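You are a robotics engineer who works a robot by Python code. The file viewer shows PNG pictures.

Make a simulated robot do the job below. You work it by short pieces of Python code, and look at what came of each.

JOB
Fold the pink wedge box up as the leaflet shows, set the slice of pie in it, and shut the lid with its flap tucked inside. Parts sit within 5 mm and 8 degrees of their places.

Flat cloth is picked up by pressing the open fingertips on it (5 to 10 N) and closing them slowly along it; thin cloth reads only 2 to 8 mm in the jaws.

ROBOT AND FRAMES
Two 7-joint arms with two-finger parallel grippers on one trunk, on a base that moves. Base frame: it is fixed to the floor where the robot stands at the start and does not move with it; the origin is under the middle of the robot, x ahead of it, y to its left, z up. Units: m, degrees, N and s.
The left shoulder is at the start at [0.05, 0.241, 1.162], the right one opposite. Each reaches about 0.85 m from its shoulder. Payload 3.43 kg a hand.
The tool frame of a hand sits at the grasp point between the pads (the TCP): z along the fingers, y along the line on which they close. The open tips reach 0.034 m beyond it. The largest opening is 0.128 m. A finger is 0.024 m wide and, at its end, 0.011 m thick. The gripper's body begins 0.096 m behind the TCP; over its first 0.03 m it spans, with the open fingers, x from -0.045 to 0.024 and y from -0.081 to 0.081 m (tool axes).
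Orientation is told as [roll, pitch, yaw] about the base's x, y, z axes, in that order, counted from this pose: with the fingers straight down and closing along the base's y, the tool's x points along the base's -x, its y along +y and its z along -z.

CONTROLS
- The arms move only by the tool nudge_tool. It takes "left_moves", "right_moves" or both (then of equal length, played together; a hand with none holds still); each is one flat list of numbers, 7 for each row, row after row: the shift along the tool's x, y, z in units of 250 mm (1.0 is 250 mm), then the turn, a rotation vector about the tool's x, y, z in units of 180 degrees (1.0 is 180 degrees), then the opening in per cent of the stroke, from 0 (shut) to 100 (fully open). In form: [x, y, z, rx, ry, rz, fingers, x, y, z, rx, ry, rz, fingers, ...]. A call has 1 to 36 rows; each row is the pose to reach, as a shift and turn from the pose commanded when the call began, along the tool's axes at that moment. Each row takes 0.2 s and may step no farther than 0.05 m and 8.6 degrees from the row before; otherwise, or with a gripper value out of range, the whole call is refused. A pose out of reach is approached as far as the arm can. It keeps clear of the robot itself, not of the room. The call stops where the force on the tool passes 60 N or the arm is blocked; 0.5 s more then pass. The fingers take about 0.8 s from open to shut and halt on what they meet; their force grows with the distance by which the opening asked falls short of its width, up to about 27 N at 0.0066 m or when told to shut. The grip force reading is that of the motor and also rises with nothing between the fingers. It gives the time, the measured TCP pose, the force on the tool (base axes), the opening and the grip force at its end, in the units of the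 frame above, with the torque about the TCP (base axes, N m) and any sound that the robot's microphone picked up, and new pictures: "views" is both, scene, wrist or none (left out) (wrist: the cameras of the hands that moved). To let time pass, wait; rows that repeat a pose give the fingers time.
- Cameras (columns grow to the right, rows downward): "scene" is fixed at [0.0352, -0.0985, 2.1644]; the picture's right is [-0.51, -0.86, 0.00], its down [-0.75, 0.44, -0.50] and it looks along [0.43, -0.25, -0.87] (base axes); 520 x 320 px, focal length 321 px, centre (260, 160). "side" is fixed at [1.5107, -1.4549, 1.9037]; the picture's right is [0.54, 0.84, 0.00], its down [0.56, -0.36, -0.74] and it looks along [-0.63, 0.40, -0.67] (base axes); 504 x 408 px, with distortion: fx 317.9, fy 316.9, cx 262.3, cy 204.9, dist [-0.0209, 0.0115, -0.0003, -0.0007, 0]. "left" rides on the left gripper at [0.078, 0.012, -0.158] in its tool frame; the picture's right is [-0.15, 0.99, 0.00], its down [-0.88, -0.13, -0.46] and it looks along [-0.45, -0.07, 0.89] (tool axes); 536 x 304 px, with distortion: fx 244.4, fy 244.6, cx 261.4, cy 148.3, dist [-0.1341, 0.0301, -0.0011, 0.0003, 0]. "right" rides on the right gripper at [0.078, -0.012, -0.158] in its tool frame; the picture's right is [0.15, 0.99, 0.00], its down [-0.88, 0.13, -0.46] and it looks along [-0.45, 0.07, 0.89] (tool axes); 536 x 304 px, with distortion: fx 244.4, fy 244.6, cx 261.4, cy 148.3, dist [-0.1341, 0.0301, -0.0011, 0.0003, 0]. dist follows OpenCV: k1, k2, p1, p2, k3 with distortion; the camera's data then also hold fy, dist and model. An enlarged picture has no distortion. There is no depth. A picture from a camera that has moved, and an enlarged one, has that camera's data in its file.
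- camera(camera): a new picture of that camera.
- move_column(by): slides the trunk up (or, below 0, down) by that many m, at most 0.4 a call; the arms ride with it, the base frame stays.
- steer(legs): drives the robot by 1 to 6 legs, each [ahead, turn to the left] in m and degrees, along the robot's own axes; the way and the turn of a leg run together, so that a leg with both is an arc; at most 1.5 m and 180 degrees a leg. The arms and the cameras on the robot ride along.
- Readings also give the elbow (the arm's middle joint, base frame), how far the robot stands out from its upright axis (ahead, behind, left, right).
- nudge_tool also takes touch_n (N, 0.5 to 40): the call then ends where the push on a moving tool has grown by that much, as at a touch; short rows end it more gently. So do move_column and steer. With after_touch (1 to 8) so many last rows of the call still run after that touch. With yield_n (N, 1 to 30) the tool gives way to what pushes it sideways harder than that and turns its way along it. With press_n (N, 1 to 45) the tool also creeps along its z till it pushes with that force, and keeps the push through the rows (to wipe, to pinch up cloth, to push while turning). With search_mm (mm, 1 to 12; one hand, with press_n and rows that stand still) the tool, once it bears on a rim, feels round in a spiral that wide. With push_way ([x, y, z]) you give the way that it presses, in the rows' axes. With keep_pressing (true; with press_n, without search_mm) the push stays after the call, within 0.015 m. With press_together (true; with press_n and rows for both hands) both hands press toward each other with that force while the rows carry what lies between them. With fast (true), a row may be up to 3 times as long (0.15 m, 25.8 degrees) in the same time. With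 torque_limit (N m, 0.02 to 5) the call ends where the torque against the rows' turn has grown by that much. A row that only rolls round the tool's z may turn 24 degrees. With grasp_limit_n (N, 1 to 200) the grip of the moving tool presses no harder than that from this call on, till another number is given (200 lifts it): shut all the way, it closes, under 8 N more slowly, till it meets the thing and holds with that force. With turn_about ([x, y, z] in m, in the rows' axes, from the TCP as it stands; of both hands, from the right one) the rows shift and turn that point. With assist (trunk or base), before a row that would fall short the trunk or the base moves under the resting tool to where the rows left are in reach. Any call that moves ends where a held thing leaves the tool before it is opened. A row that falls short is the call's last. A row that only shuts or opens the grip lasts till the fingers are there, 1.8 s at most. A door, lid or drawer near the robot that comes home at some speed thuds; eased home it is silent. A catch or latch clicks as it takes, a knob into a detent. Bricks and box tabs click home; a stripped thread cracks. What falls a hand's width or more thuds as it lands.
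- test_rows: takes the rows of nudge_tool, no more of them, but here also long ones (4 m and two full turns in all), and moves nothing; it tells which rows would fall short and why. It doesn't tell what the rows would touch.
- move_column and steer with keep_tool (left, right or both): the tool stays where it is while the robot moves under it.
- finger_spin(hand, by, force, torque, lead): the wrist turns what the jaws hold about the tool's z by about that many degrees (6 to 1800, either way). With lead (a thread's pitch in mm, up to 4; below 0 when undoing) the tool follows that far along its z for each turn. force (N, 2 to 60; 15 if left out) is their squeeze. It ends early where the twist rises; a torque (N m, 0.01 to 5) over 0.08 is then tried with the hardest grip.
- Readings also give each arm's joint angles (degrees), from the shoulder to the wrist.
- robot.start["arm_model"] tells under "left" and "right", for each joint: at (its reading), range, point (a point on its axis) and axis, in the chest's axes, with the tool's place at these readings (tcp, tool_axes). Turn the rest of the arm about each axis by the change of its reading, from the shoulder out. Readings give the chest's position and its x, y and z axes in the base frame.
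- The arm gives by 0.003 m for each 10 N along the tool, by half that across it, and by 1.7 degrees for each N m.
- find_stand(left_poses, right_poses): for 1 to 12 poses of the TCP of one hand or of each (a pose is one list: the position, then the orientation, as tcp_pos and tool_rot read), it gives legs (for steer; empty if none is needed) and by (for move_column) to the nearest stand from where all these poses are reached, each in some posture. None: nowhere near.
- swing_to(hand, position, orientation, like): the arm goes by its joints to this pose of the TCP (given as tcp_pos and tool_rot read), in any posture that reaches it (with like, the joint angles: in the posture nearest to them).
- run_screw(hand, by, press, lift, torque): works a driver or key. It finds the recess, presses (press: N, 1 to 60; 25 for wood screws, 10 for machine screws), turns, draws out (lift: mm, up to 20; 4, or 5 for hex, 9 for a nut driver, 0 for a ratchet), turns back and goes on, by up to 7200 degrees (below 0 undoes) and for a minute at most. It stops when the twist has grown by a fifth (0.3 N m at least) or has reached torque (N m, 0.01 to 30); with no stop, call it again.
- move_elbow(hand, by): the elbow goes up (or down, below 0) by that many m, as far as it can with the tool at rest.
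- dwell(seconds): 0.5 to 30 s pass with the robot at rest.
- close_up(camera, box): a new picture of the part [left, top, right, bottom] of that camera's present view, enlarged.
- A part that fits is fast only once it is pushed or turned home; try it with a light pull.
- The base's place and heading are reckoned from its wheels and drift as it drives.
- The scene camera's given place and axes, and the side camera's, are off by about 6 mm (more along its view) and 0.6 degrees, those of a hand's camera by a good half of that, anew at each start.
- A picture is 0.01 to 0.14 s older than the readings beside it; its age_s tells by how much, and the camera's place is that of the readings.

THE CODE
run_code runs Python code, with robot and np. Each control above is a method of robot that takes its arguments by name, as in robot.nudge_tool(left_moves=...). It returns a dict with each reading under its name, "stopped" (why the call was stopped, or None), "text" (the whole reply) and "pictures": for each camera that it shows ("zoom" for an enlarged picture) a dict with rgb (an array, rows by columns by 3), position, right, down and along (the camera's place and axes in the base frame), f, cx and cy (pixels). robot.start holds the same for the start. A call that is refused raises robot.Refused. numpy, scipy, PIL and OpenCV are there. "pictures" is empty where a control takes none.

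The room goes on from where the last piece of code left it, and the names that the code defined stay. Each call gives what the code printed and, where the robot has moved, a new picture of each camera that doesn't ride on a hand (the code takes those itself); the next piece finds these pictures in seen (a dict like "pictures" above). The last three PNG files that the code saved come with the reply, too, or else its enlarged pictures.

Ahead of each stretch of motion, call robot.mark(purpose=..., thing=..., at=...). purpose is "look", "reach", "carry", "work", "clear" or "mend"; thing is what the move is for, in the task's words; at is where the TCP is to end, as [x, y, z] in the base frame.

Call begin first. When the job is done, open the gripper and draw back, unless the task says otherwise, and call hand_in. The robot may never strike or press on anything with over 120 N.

Request:
begin()

```text
The code runs in /workdir/runs/start0.
time: 0.0
left_tcp_pos: [0.4974, 0.1505, 1.0965]
left_tool_rot: [0.0, 0.0, 0.0]
left_force: [0.7, -0.3, 0.3]
left_moment: [-0.02, 0.02, 0.0]
left_width: 0.1279
left_finger_force: 0.1
left_joint angles: [109.2, 29.5, -87.3, 81.9, -74.8, 104.2, -125.2]
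left_elbow: [0.3152, 0.3757, 1.2559]
right_tcp_pos: [0.4123, -0.1568, 1.1096]
right_tool_rot: [0.0, 0.1, 0.0]
right_force: [-1.0, -0.1, -0.6]
right_moment: [0.03, 0.02, -0.03]
right_width: 0.1281
right_finger_force: 0.0
right_joint angles: [99.6, 35.6, -67.7, 102.3, -75.2, 115.2, -108.4]
right_elbow: [0.3071, -0.4075, 1.2124]
trunk travel left (down, up): [-0.333, 0.068]
robot x, y, heading: [-0.0039, -0.0037, 0.3]
stands out: [0.544, 0.28, 0.44, 0.475]
chest position: [0.0006, 0.0006, 1.1612]
chest axes: [[1.0, 0.0, 0.0], [0.0, 1.0, 0.0], [0.0, 0.0, 1.0]]
at 0 s; pictures: scene, side
```

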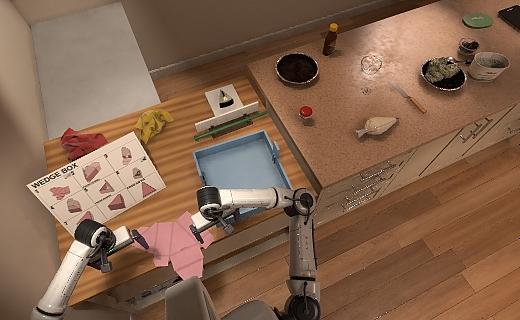

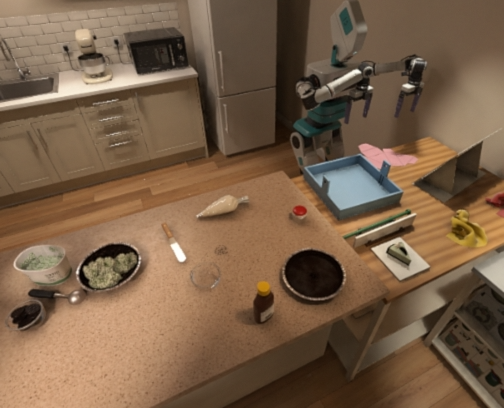

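```python
from PIL import Image
def save(p,name,s=1):
    im=Image.fromarray(p['rgb'])
    if s!=1: im=im.resize((int(im.width*s),int(im.height*s)),Image.LANCZOS)
    im.save(name)
r=robot.close_up(camera='scene',box=[20,125,170,240]); z=r['pictures']['zoom']; print(z['rgb'].shape, {k:v for k,v in z.items() if k!='rgb'}); save(z,'leaf.png')
r=robot.close_up(camera='scene',box=[120,195,230,290]); z=r['pictures']['zoom']; save(z,'box.png')
r=robot.close_up(camera='scene',box=[180,70,280,150]); z=r['pictures']['zoom']; save(z,'pie.png')
print(r['text'])
print(robot.start.keys())
```

```text
(320, 520, 3) {'position': array([ 0.0352, -0.0985,  2.1644]), 'right': array([-0.5114, -0.8593,  0.    ]), 'down': array([-0.7455,  0.4437, -0.4974]), 'along': array([ 0.4274, -0.2544, -0.8675]), 'f': 894.0, 'cx': 719.1, 'cy': 97.4, 'age_s': 0.099}
4.00 times; it has an f, cx and cy of its own
dict_keys(['stopped', 'text', 'time', 'left_tcp_pos', 'left_tool_rot', 'left_force', 'left_moment', 'left_width', 'left_finger_force', 'left_joint angles', 'left_elbow', 'right_tcp_pos', 'right_tool_rot', 'right_force', 'right_moment', 'right_width', 'right_finger_force', 'right_joint angles', 'right_elbow', 'trunk travel left (down, up)', 'robot x, y, heading', 'stands out', 'chest position', 'chest axes', 'pictures', 'arm_model'])
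at 0 s; pictures: leaf.png, box.png, pie.png
```

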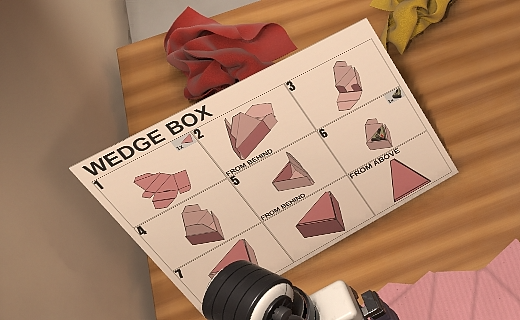

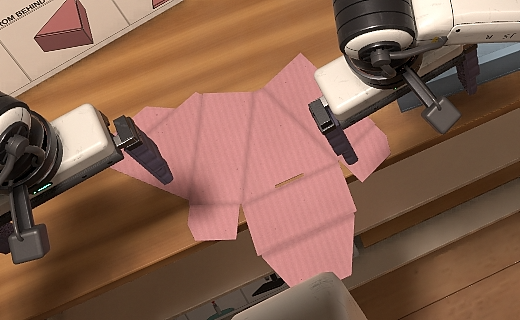

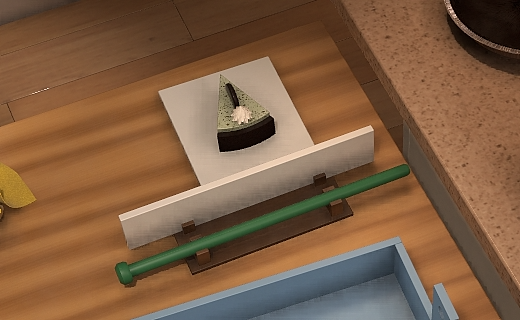

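```python
l=robot.camera(camera='left')['pictures']['left']; rr=robot.camera(camera='right')['pictures']['right']
save(l,'l.png',2); save(rr,'r.png',2)
print({k:v for k,v in l.items() if k!='rgb'})
import cv2
def zoom(cam,box,name=None,s=2):
    r=robot.close_up(camera=cam,box=[int(b) for b in box]); z=r['pictures']['zoom']
    if name: save(z,name,s)
    return z
z=zoom('scene',[70,130,155,185],'leaf.png')
print(robot.start['arm_model'])
```

```text
{'position': array([0.4175, 0.1635, 1.2579]), 'right': array([1.445e-01, 9.895e-01, 1.000e-04]), 'down': array([ 0.8805, -0.1286,  0.4563]), 'along': array([ 0.4515, -0.0659, -0.8898]), 'f': 244.4, 'cx': 261.4, 'cy': 148.3, 'fy': 244.6, 'dist': array([-0.1341,  0.0301, -0.0011,  0.0003,  0.    ]), 'model': 'radial', 'age_s': 0.097}
{'left': {'at': [109.23, 29.51, -87.29, 81.93, -74.75, 104.16, -125.22], 'range': [[-66.0, 170.0], [-23.0, 147.0], [-147.0, 147.0], [2.0, 144.0], [-164.0, 164.0], [-115.0, 115.0], [-172.0, 172.0]], 'point': [[0.05, 0.1768, 0.0], [0.05, 0.2412, 0.0], [0.1264, 0.287, 0.0267], [0.3137, 0.3765, 0.093], [0.3825, 0.3127, 0.1216], [0.4967, 0.1512, 0.1716], [0.4967, 0.1512, 0.1166]], 'axis': [[0.0, -1.0, 0.0], [-0.3293, 0.0, 0.9442], [-0.8217, -0.4926, -0.2866], [0.351, -0.0412, -0.9355], [-0.56, 0.7915, -0.2449], [0.8164, 0.5775, -0.0003], [0.0001, 0.0004, 1.0]], 'slides': [False, False, False, False, False, False, False], 'tcp': [0.4967, 0.1511, -0.0644], 'tool_axes': [[-1.0, -0.001, 0.0001], [-0.001, 1.0, -0.0004], [-0.0001, -0.0004, -1.0]]}, 'right': {'at': [99.59, 35.62, -67.65, 102.28, -75.18, 115.16, -108.42], 'range': [[-66.0, 170.0], [-23.0, 147.0], [-147.0, 147.0], [2.0, 144.0], [-164.0, 164.0], [-115.0, 115.0], [-172.0, 172.0]], 'point': [[0.05, -0.1767, 0.0], [0.05, -0.2411, 0.0], [0.1245, -0.2953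, 0.0126], [0.3078, -0.4066, 0.0513], [0.353, -0.3324, 0.0967], [0.4115, -0.1573, 0.1834], [0.4115, -0.1572, 0.1284]], 'axis': [[0.0, -1.0, 0.0], [0.1666, 0.0, -0.986], [0.8016, -0.5823, 0.1354], [-0.3724, -0.3091, 0.8751], [0.2866, 0.8586, 0.4252], [-0.9486, 0.3165, 0.0004], [-0.0003, 0.0001, -1.0]], 'slides': [False, False, False, False, False, False, False], 'tcp': [0.4114, -0.1572, -0.0526], 'tool_axes': [[-1.0, 0.0004, 0.0003], [0.0004, 1.0, 0.0001], [-0.0003, 0.0001, -1.0]]}}
at 0 s; pictures: l.png, r.png, leaf.png
```

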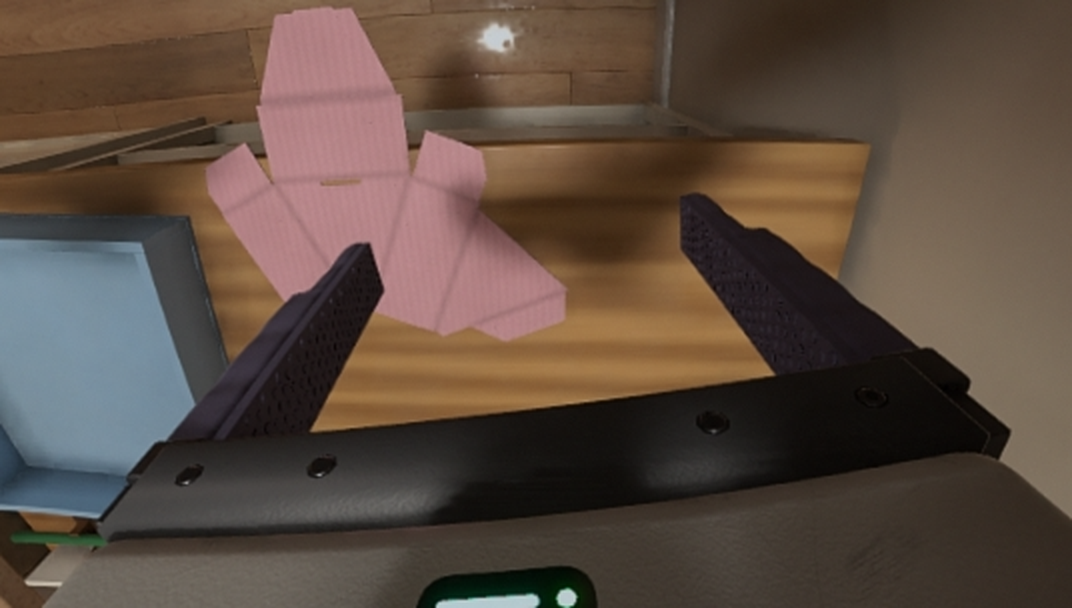

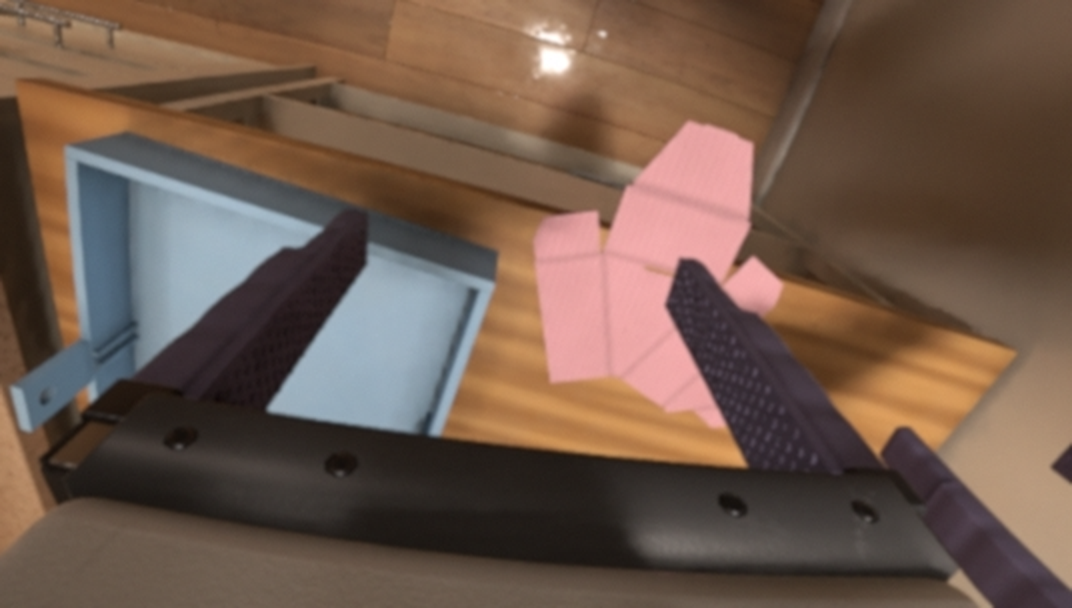

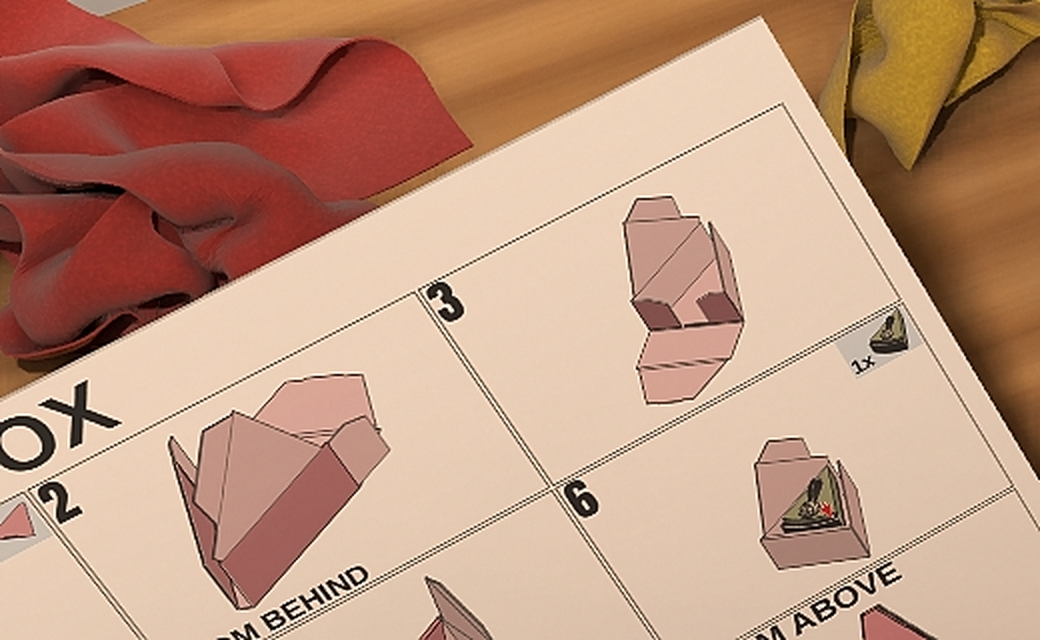

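```python
SC=robot.start['pictures']['scene']
def mosaic(cam,box,S=6,tile=(84,52),rep=1):
    base=robot.camera(camera=cam)['pictures'][cam]
    W=(box[2]-box[0])*S;H=(box[3]-box[1])*S
    acc=np.zeros((H,W,3));wt=np.zeros((H,W))
    for y in range(box[1],box[3],tile[1]-8):
        for x in range(box[0],box[2],tile[0]-8):
            h,w=base['rgb'].shape[:2]
            x0=min(x,w-tile[0]);y0=min(y,h-tile[1])
            for _ in range(rep):
                z=zoom(cam,[x0,y0,x0+tile[0],y0+tile[1]])
                k=base['f']*S/z['f']
                M=np.array([[k,0,(base['cx']-box[0])*S-k*z['cx']],[0,k,(base['cy']-box[1])*S-k*z['cy']]])
                acc+=cv2.warpAffine(z['rgb'].astype(np.float32),M,(W,H),flags=cv2.INTER_LINEAR)
                wt+=cv2.warpAffine(np.ones(z['rgb'].shape[:2],np.float32),M,(W,H),flags=cv2.INTER_LINEAR)
    out=dict(base); out['rgb']=np.clip(acc/np.maximum(wt,1e-3)[...,None],0,255).astype(np.uint8)
    out['f']=base['f']*S; out['cx']=(base['cx']-box[0])*S; out['cy']=(base['cy']-box[1])*S
    out.pop('dist',None); out.pop('fy',None)
    return out
m=mosaic('scene',[20,125,170,245],S=8,rep=2)
# corners from first zoom (f=894,cx719.1,cy97.4)
def z2m(p): return [ (p[0]-719.1)/894*m['f']+m['cx'], (p[1]-97.4)/894*m['f']+m['cy']]
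save(m,'m.png')
```

```text
at 0 s; pictures: m.png
```

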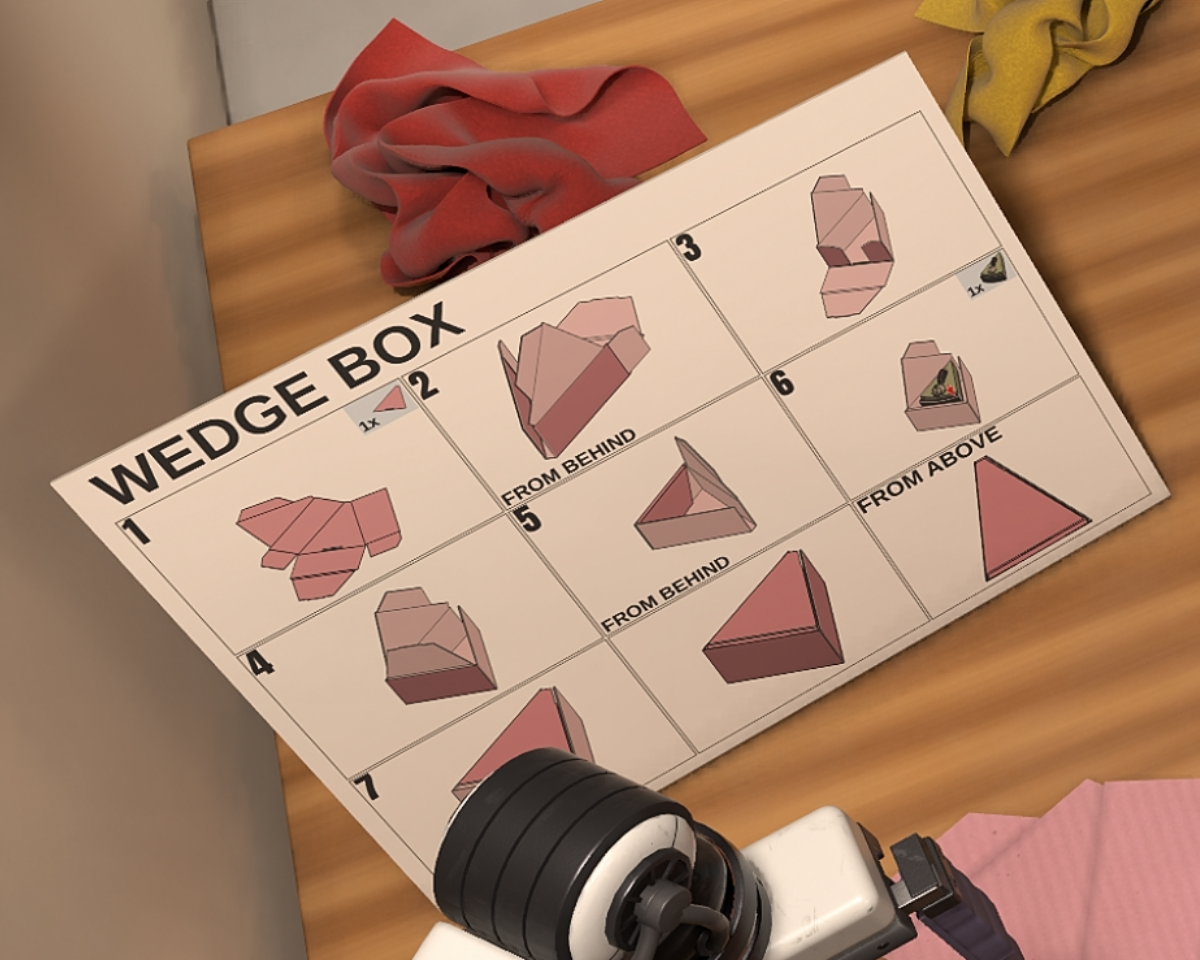

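```python
src=np.float32([[116,521],[920,111],[1152,497],[698,754]])
dst=np.float32([[0,0],[2100,0],[2100,1260],[700,1260]])
# 4th: bottom of the line between col1 and col2
Hm=cv2.getPerspectiveTransform(src,dst)
rect=cv2.warpPerspective(m['rgb'],Hm,(2100,1260),flags=cv2.INTER_CUBIC)
Image.fromarray(rect[:840,:1400]).save('a.png')
Image.fromarray(rect[:840,1400:]).resize((1050,1260),Image.LANCZOS).save('b.png')
Image.fromarray(rect[840:,:]).save('c.png')
```

```text
at 0 s; pictures: a.png, b.png
```

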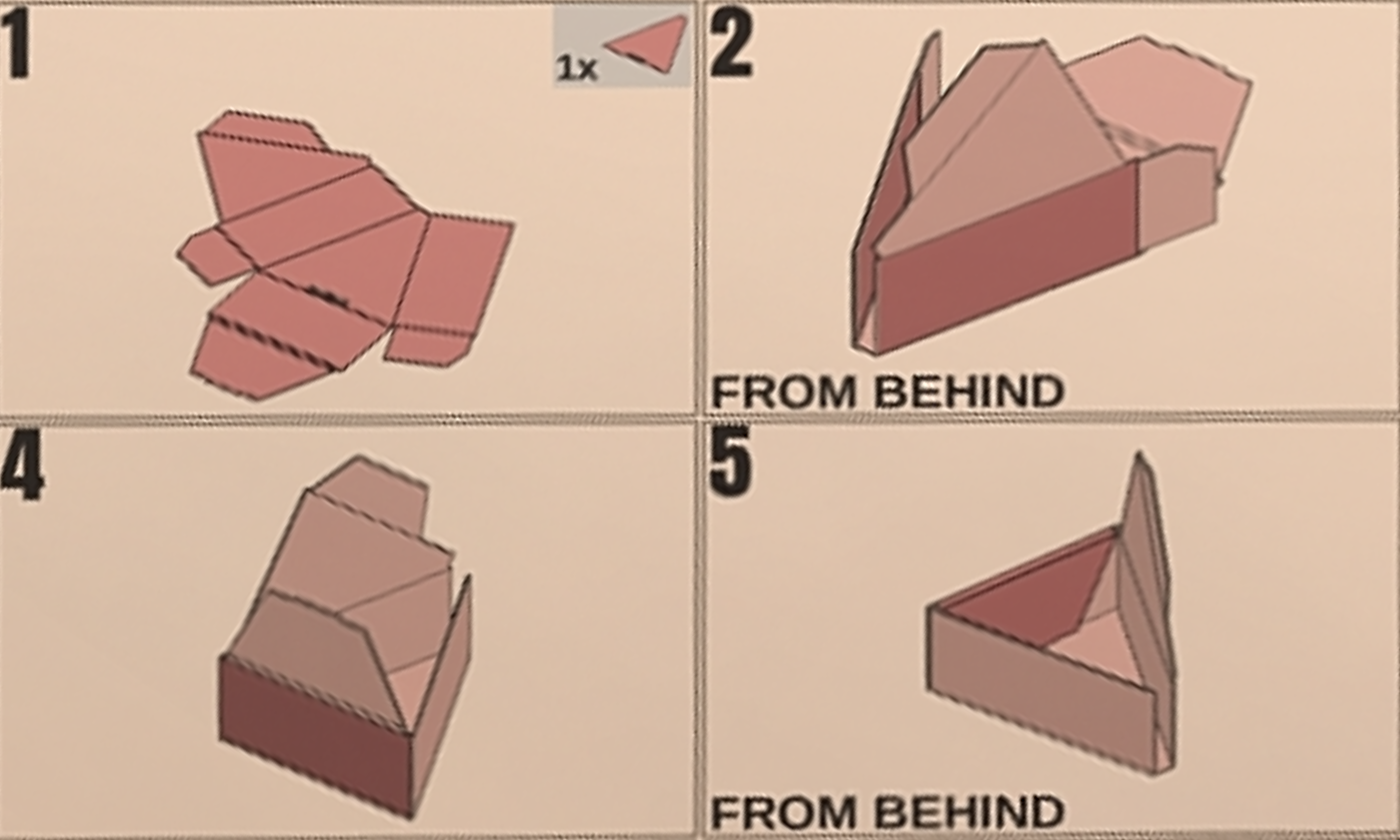

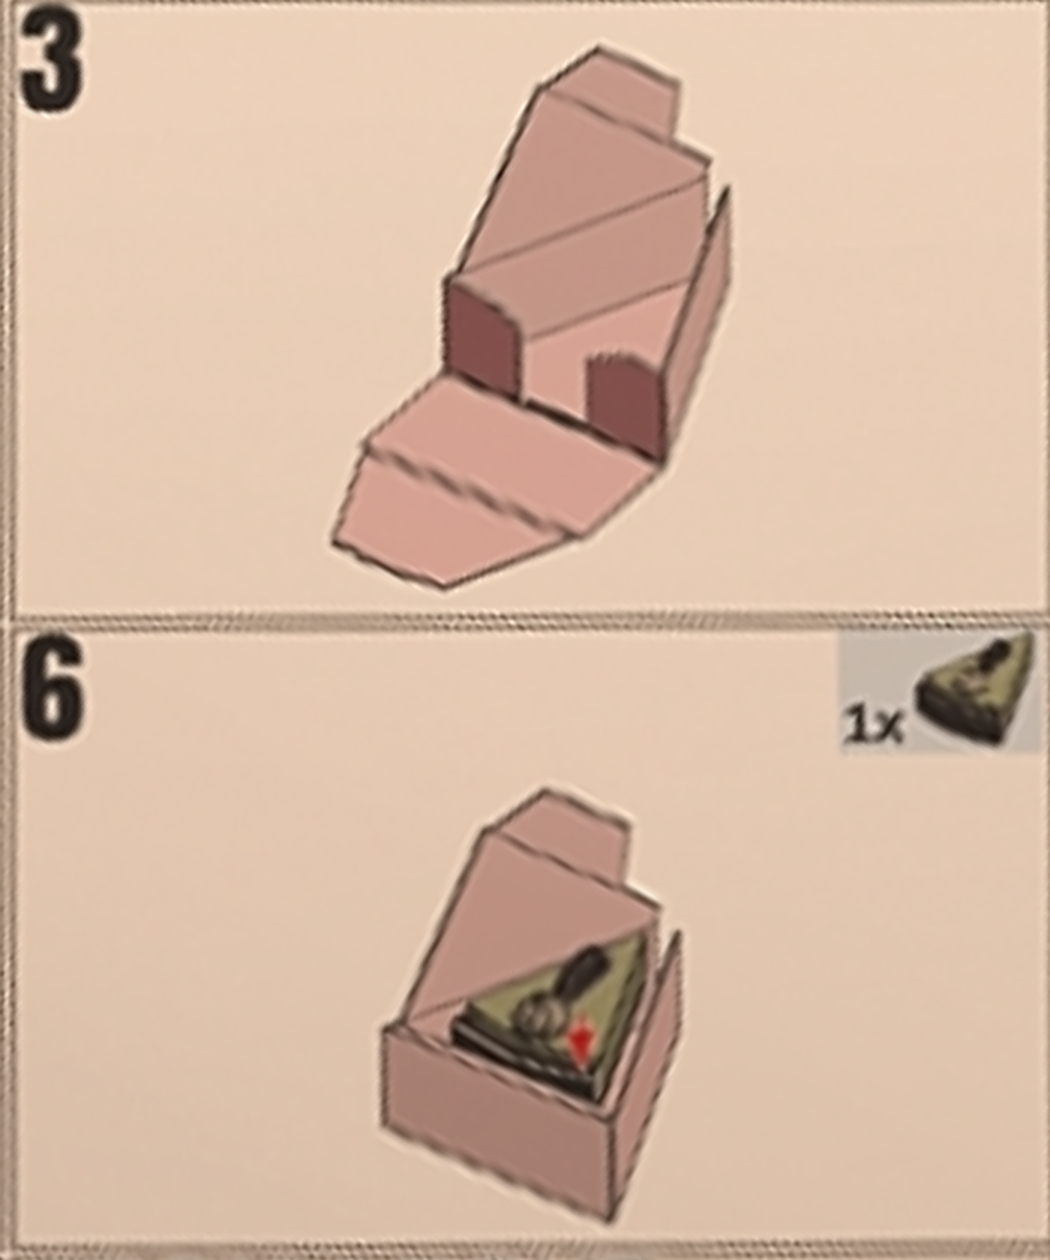

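```python
mL=mosaic('left',[95,0,295,180],S=6,tile=(90,51),rep=1); save(mL,'mL.png')
mR=mosaic('right',[255,50,405,225],S=6,tile=(90,51),rep=1); save(mR,'mR.png')
mS=mosaic('scene',[125,200,225,290],S=10,rep=2); save(mS,'mS.png')
```

```text
at 0 s; pictures: mL.png, mR.png, mS.png
```

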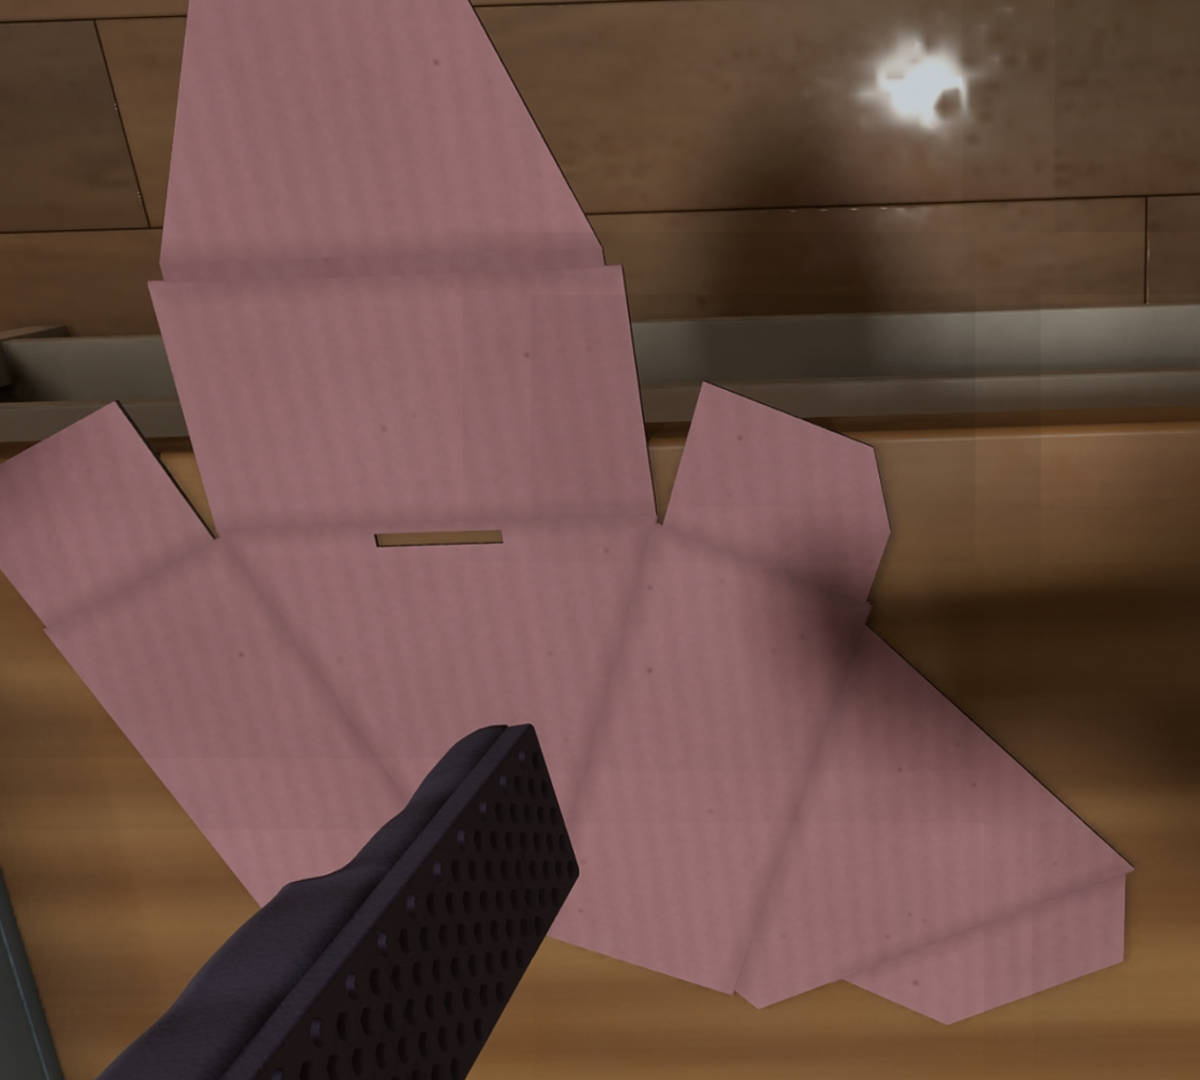

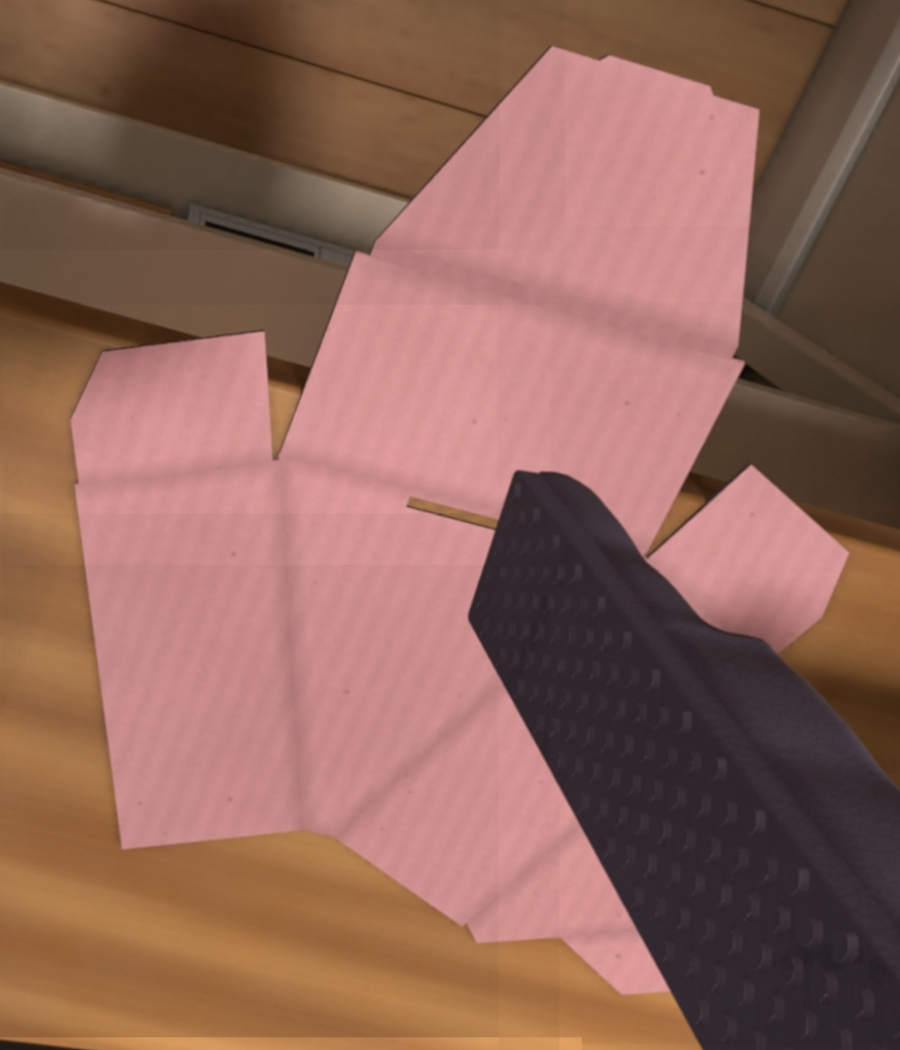

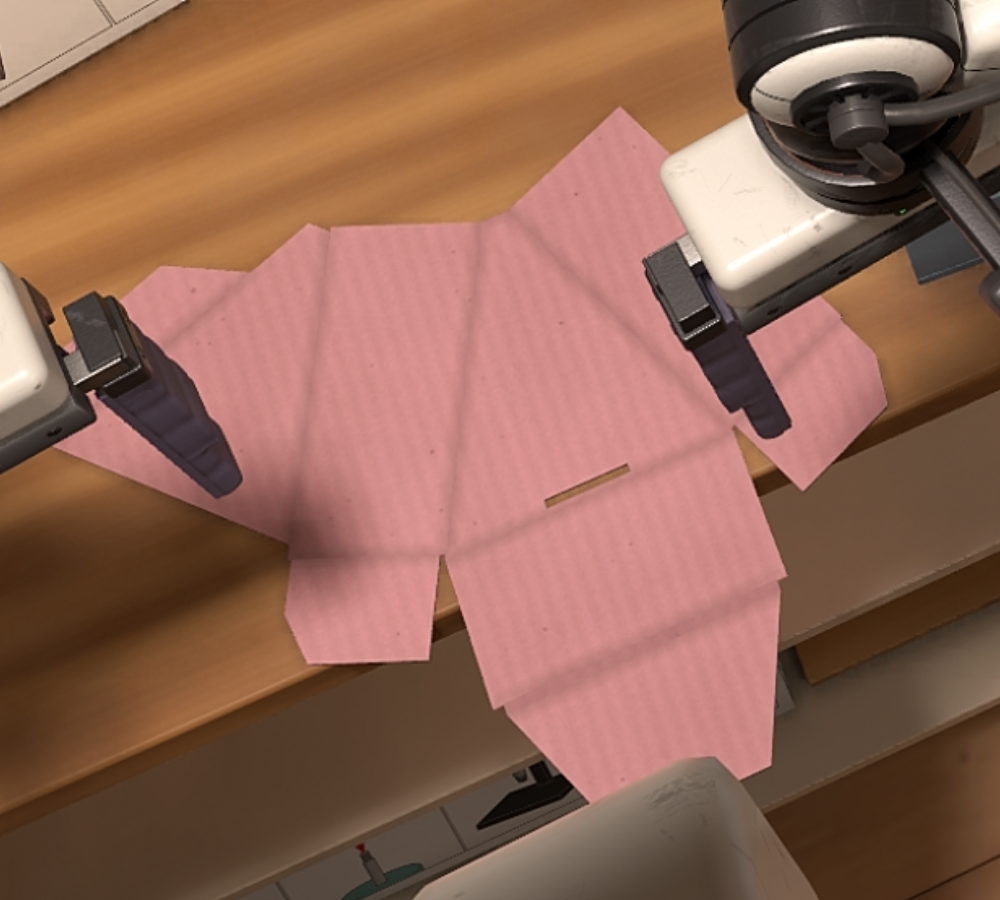

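View /workdir/runs/start0/c.png

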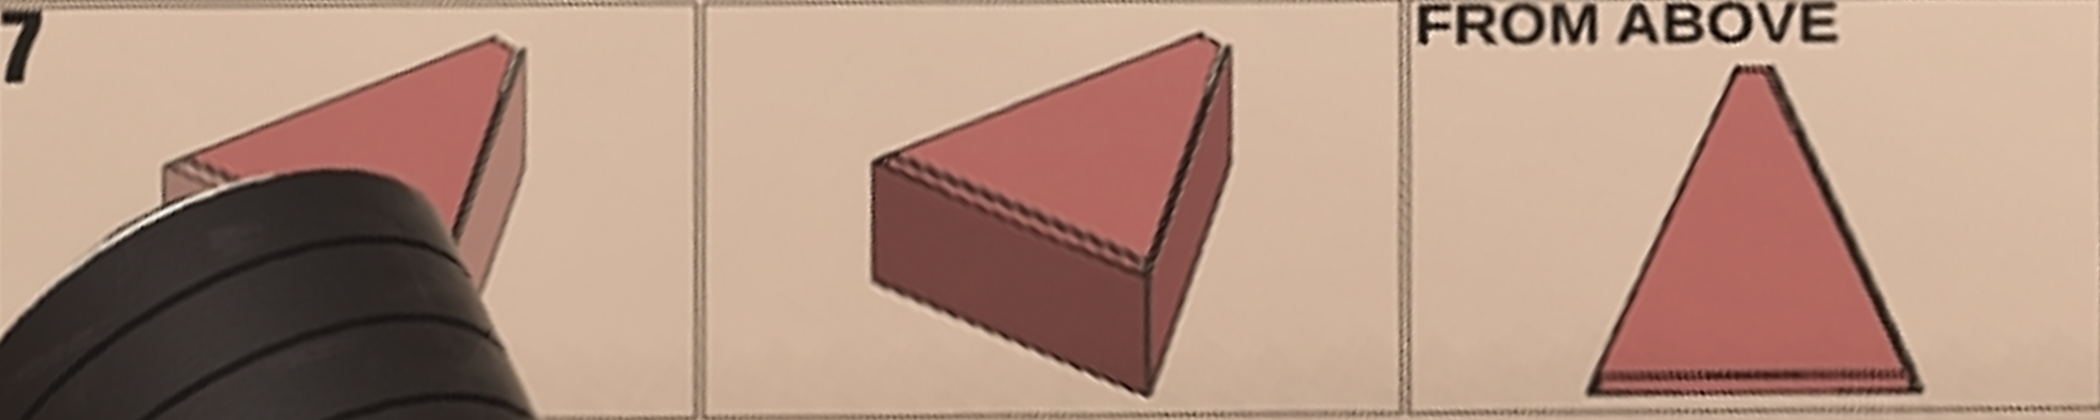

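```python
np.set_printoptions(precision=4,suppress=True,linewidth=150)
def ray(c,p):
    u=(p[0]-c['cx'])/c['f']; v=(p[1]-c['cy'])/c.get('fy',c['f'])
    if 'dist' in c and c['dist'] is not None:
        K=np.array([[c['f'],0,c['cx']],[0,c.get('fy',c['f']),c['cy']],[0,0,1]])
        u,v=cv2.undistortPoints(np.array([[p]],float),K,np.array(c['dist']))[0,0]
    d=u*np.array(c['right'])+v*np.array(c['down'])+np.array(c['along'])
    return np.array(c['position']),d/np.linalg.norm(d)
def onz(c,p,z):
    o,d=ray(c,p); return o+d*(z-o[2])/d[2]
def tri(*cp):
    A=np.zeros((3,3));b=np.zeros(3);rs=[]
    for c,p in cp:
        o,d=ray(c,p);M=np.eye(3)-np.outer(d,d);A+=M;b+=M@o;rs.append((o,M))
    x=np.linalg.solve(A,b); return x,[round(float(np.linalg.norm(M@(x-o))),4) for o,M in rs]
def proj(c,P):
    P=np.atleast_2d(P)-np.array(c['position'])
    X=np.stack([P@np.array(c['right']),P@np.array(c['down']),P@np.array(c['along'])],1)
    u=X[:,0]/X[:,2];v=X[:,1]/X[:,2]
    if 'dist' in c and c['dist'] is not None:
        k1,k2,p1,p2,k3=c['dist'];r2=u*u+v*v;k=1+k1*r2+k2*r2*r2
        u,v=u*k+2*p1*u*v+p2*(r2+2*u*u), v*k+p1*(r2+2*v*v)+2*p2*u*v
    return np.stack([c['cx']+c['f']*u,c['cy']+c.get('fy',c['f'])*v],1)
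pts={
'baseR':((218,538),(278,460),(735,428)),
'baseL':((659,523),(647,556),(444,555)),
'backR':((148,282),(355,252),(787,575)),
'backL':((622,265),(745,362),(494,710)),
'slotR':((377,547),(407,507),(627,464)),
'earR_in':((116,402),(264,331),(805,490)),
'earL_in':((703,382),(751,465),(429,660)),
'earL_out':((873,447),(849,552),(308,663)),
'wallR_back':((45,630),(76,485),(843,318)),
'wallL_tip':((735,993),(466,925),(330,229)),
'lid_tip':((759,1008),(477,942),(309,224)),
'flap_a':((843,980),(561,937),(249,271)),
'flap_b':((947,1024),(623,994),(162,266)),
}
for k,(a,b,c) in pts.items():
    print(k,tri((mL,a),(mR,b)),tri((mL,a),(mR,b),(mS,c)))
```

```text
baseR (array([ 0.4882, -0.07  ,  0.8449]), [0.0033, 0.0033]) (array([ 0.4847, -0.0686,  0.8438]), [0.0007, 0.0071, 0.0077])
baseL (array([0.5028, 0.054 , 0.8444]), [0.0039, 0.0039]) (array([0.4994, 0.0554, 0.8422]), [0.0006, 0.008, 0.0083])
backR (array([ 0.4218, -0.062 ,  0.8451]), [0.0033, 0.0033]) (array([ 0.419 , -0.0609,  0.8424]), [0.0013, 0.0066, 0.0066])
backL (array([0.4363, 0.0615, 0.8455]), [0.004, 0.004]) (array([0.4331, 0.0628, 0.8408]), [0.0013, 0.0081, 0.0079])
slotR (array([ 0.4974, -0.0265,  0.845 ]), [0.0036, 0.0036]) (array([ 0.494 , -0.0247,  0.844 ]), [0.0008, 0.0076, 0.008])
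earR_in (array([ 0.4489, -0.083 ,  0.8448]), [0.0031, 0.0031]) (array([ 0.4461, -0.082 ,  0.8429]), [0.0008, 0.0064, 0.0066])
earL_in (array([0.4677, 0.0754, 0.8451]), [0.0041, 0.0041]) (array([0.4644, 0.0769, 0.8413]), [0.0012, 0.0083, 0.0084])
earL_out (array([0.4915, 0.1173, 0.8447]), [0.0044, 0.0044]) (array([0.4882, 0.119 , 0.8411]), [0.0009, 0.0087, 0.0085])
wallR_back (array([ 0.5062, -0.1304,  0.8442]), [0.0029, 0.0029]) (array([ 0.5025, -0.1282,  0.8451]), [0.0007, 0.0066, 0.0073])
wallL_tip (array([0.6588, 0.0392, 0.8409]), [0.0038, 0.0038]) (array([0.6512, 0.0412, 0.845 ]), [0.0011, 0.0091, 0.0095])
lid_tip (array([0.6661, 0.0457, 0.8405]), [0.004, 0.004]) (array([0.6581, 0.0478, 0.8449]), [0.001, 0.0095, 0.0098])
flap_a (array([0.6593, 0.0757, 0.8406]), [0.0039, 0.0039]) (array([0.6519, 0.0775, 0.8443]), [0.0009, 0.0092, 0.0097])
flap_b (array([0.6816, 0.107 , 0.8409]), [0.0043, 0.0043]) (array([0.673 , 0.1082, 0.8454]), [0.001, 0.01, 0.0103])
at 0 s; pictures: none, as the robot has not moved
```

```python
def topdown(c,z,xr,yr,res=0.0004,grid=0.02,name=None):
    xs=np.arange(xr[1],xr[0],-res); ys=np.arange(yr[1],yr[0],-res)
    X,Y=np.meshgrid(xs,ys,indexing='ij')
    uv=proj(c,np.stack([X.ravel(),Y.ravel(),np.full(X.size,z)],1)).reshape(X.shape+(2,)).astype(np.float32)
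    im=cv2.remap(c['rgb'],uv[...,0],uv[...,1],cv2.INTER_LINEAR)
    ov=im.copy()
    for x in np.arange(np.ceil(xr[0]/grid)*grid,xr[1],grid):
        r=int((xr[1]-x)/res); cv2.line(ov,(0,r),(im.shape[1],r),(0,255,255),1); cv2.putText(im,'%.2f'%x,(0,r),0,0.4,(255,255,255),1);cv2.putText(ov,'%.2f'%x,(0,r),0,0.4,(255,255,255),1)
    for y in np.arange(np.ceil(yr[0]/grid)*grid,yr[1],grid):
        r=int((yr[1]-y)/res); cv2.line(ov,(r,0),(r,im.shape[0]),(0,255,255),1); cv2.putText(im,'%.2f'%y,(r,10),0,0.4,(255,255,255),1);cv2.putText(ov,'%.2f'%y,(r,10),0,0.4,(255,255,255),1)
    im=cv2.addWeighted(im,0.75,ov,0.25,0)
    if name: Image.fromarray(im).save(name)
    return im
mT=mosaic('scene',[30,70,330,310],S=4,tile=(130,80))
topdown(mT,0.844,(0.3,1.25),(-0.6,0.6),res=0.001,grid=0.05,name='top.png')
Z=0.844
PL=dict(baseR=(218,538),baseL=(659,523),backR=(148,282),backL=(622,265),sp0R=(163,281),sp1R=(160,263),sp0L=(605,266),sp1L=(602,247),slot1=(377,547),slot2=(502,542),slot3=(501,530),slot4=(375,534),earRin=(116,402),earLin=(703,382),earLo=(873,447),earLo2=(890,532),earLr=(868,602),wallL=(872,604),lidb=(866,624),lidc=(1134,868),flap0=(1126,872),flap1=(1124,961),flap2=(947,1024),flap3=(843,980),lidtip=(759,1008),wLtip=(735,993),wRb=(45,630))
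PR=dict(baseR=(278,460),baseL=(647,556),backR=(355,252),backL=(745,362),inR=(552,46),inL=(759,109),tab0=(600,60),tab1=(609,55),tab2=(709,86),tab3=(713,95),earRin=(264,331),earRo=(103,351),earRo2=(71,417),wRb=(76,485),wRt=(121,849),tipR=(303,830),tipL=(338,837),wLtip=(466,925),lidtip=(477,942))
for c,PP in ((mL,PL),(mR,PR)):
    W={k:onz(c,p,Z) for k,p in PP.items()}
    O=(W['baseR']+W['baseL'])/2; v=(W['baseL']-W['baseR']+W['backL']-W['backR']);v/=np.linalg.norm(v);u=np.array([v[1],-v[0],0])
    print('O',O,'ang',np.degrees(np.arctan2(u[1],u[0])))
    for k,p in W.items(): print('  ',k,p[:2],np.round([(p-O)@u*1000,(p-O)@v*1000],1))
for p in [(170,453),(1190,428),(670,438)]: print(onz(mL,p,Z-0.001))
zoom('side',[340,125,440,185],'side.png')
```

```text
O [ 0.4921 -0.007   0.844 ] ang -6.3987492658045655
   baseR [ 0.4852 -0.0691] [  0.  -62.5]
   baseL [0.4991 0.0552] [-0.  62.5]
   backR [ 0.4186 -0.0615] [-67.  -62.3]
   backL [0.4325 0.0623] [-67.   62.2]
   sp0R [ 0.4189 -0.0575] [-67.1 -58.3]
   sp1R [ 0.4146 -0.0565] [-71.5 -57.9]
   sp0L [0.4321 0.0579] [-66.9  57.7]
   sp1L [0.4276 0.0583] [-71.4  57.7]
   slot1 [ 0.4941 -0.0255] [  4.1 -18.2]
   slot2 [0.4978 0.0099] [ 3.8 17.4]
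   slot3 [0.4945 0.0106] [ 0.4 17.8]
   slot4 [ 0.4905 -0.0249] [  0.4 -18. ]
   earRin [ 0.446  -0.0823] [-37.5 -80. ]
   earLin [0.4639 0.0763] [-37.3  79.6]
   earLo [0.4873 0.1185] [-18.8 124.2]
   earLo2 [0.5109 0.119 ] [  4.7 127.3]
   earLr [0.5298 0.1091] [ 24.6 119.6]
   wallL [0.5306 0.1102] [ 25.2 120.7]
   lidb [0.5362 0.1074] [ 31.1 118.5]
   lidc [0.6261 0.1762] [112.7 197. ]
   flap0 [0.6271 0.1736] [114.  194.5]
   flap1 [0.6592 0.1695] [146.4 194. ]
   flap2 [0.6747 0.1087] [168.6 135.3]
   flap3 [0.653  0.0777] [150.5 102.1]
   lidtip [0.6596 0.0481] [160.3  73.4]
   wLtip [0.6528 0.0416] [154.2  66.1]
   wRb [ 0.5034 -0.1292] [  24.9 -120.2]
O [ 0.4995 -0.0083  0.844 ] ang -7.0082497245497395
   baseR [ 0.4919 -0.0703] [  0.1 -62.5]
   baseL [0.5071 0.0538] [-0.1 62.5]
   backR [ 0.4253 -0.0624] [-67.  -62.8]
   backL [0.4406 0.0615] [-66.9  62. ]
   inR [ 0.3625 -0.023 ] [-134.1  -31.3]
   inL [0.3701 0.0389] [-134.1   31. ]
   tab0 [ 0.3641 -0.0089] [-134.3  -17.1]
   tab1 [ 0.3625 -0.0069] [-136.1  -15.3]
   tab2 [0.3663 0.023 ] [-136.    14.8]
   tab3 [0.3684 0.0249] [-134.1   17. ]
   earRin [ 0.4522 -0.0835] [-37.7 -80.4]
   earRo [ 0.4652 -0.1298] [ -19.2 -124.8]
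   earRo2 [ 0.4873 -0.136 ] [   3.5 -128.3]
   wRb [ 0.5093 -0.131 ] [  24.7 -120.6]
   wRt [ 0.6455 -0.0931] [155.3 -66.4]
   tipR [ 0.628  -0.0309] [130.4  -6.7]
   tipL [ 0.6292 -0.0179] [129.9   6.3]
   wLtip [0.6611 0.0379] [154.7  65.6]
   lidtip [0.6682 0.0441] [161.1  72.6]
[ 0.461  -0.0738  0.843 ]
[0.495  0.2052 0.843 ]
[0.477  0.0637 0.843 ]
at 0 s; pictures: top.png, side.png
```

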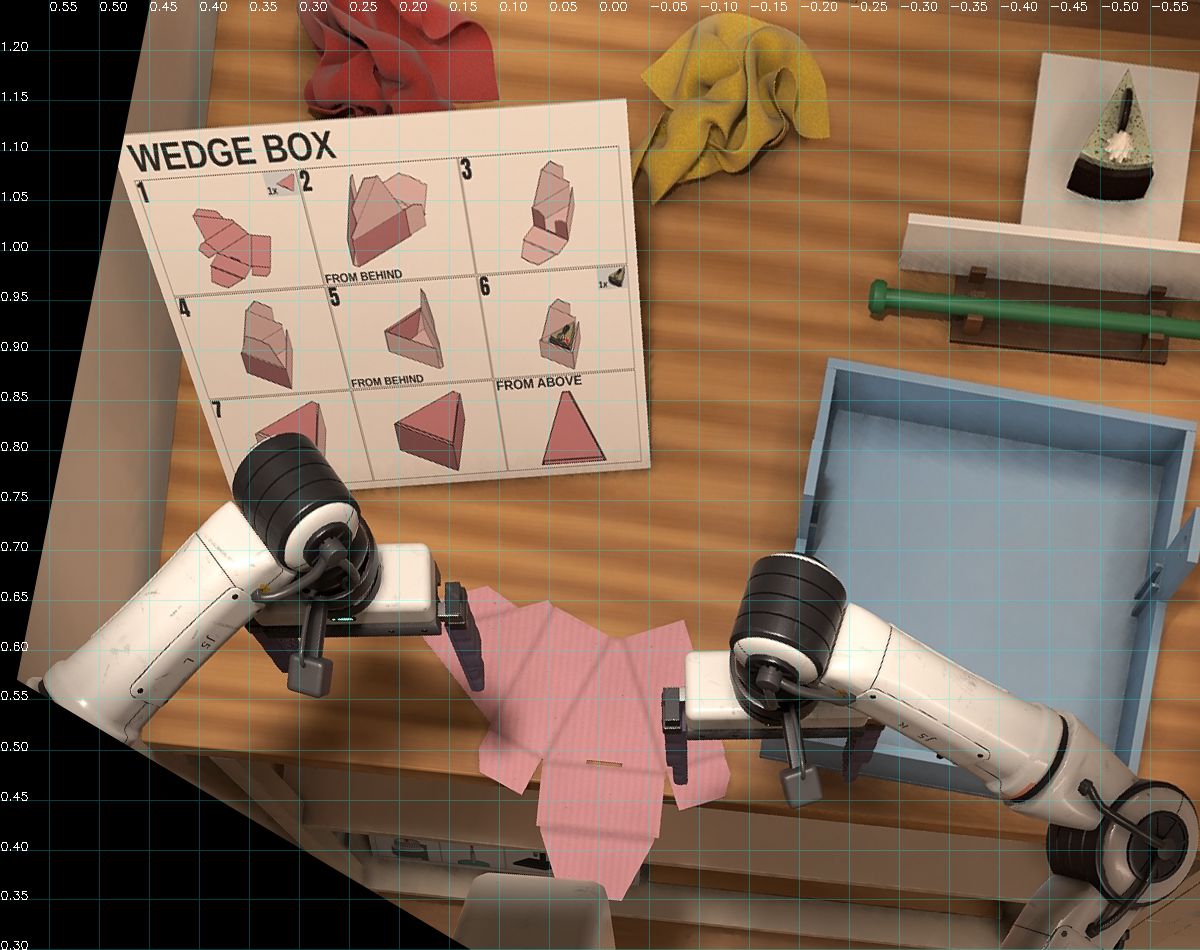

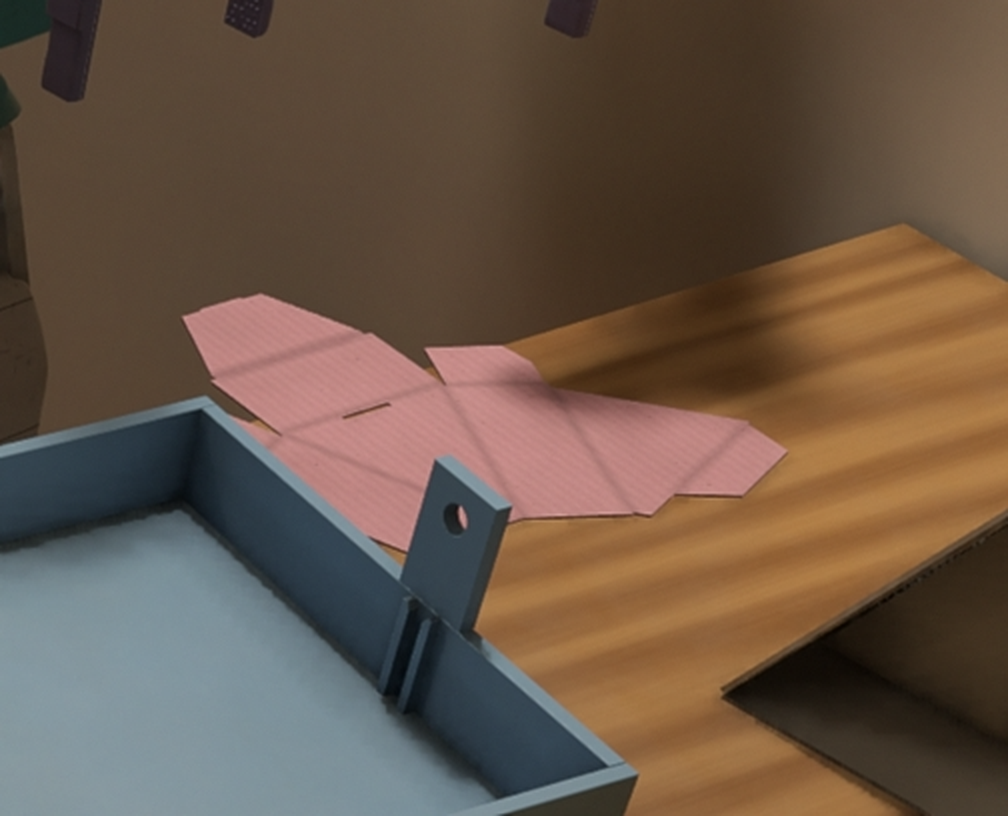

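```python
pS=mosaic('scene',[200,78,250,122],S=18,rep=3); save(pS,'pS.png')
pD=mosaic('side',[370,228,435,285],S=14,tile=(84,68),rep=3); save(pD,'pD.png')
zoom('side',[260,0,460,200],'side.png')
```

```text
at 0 s; pictures: pS.png, pD.png, side.png
```

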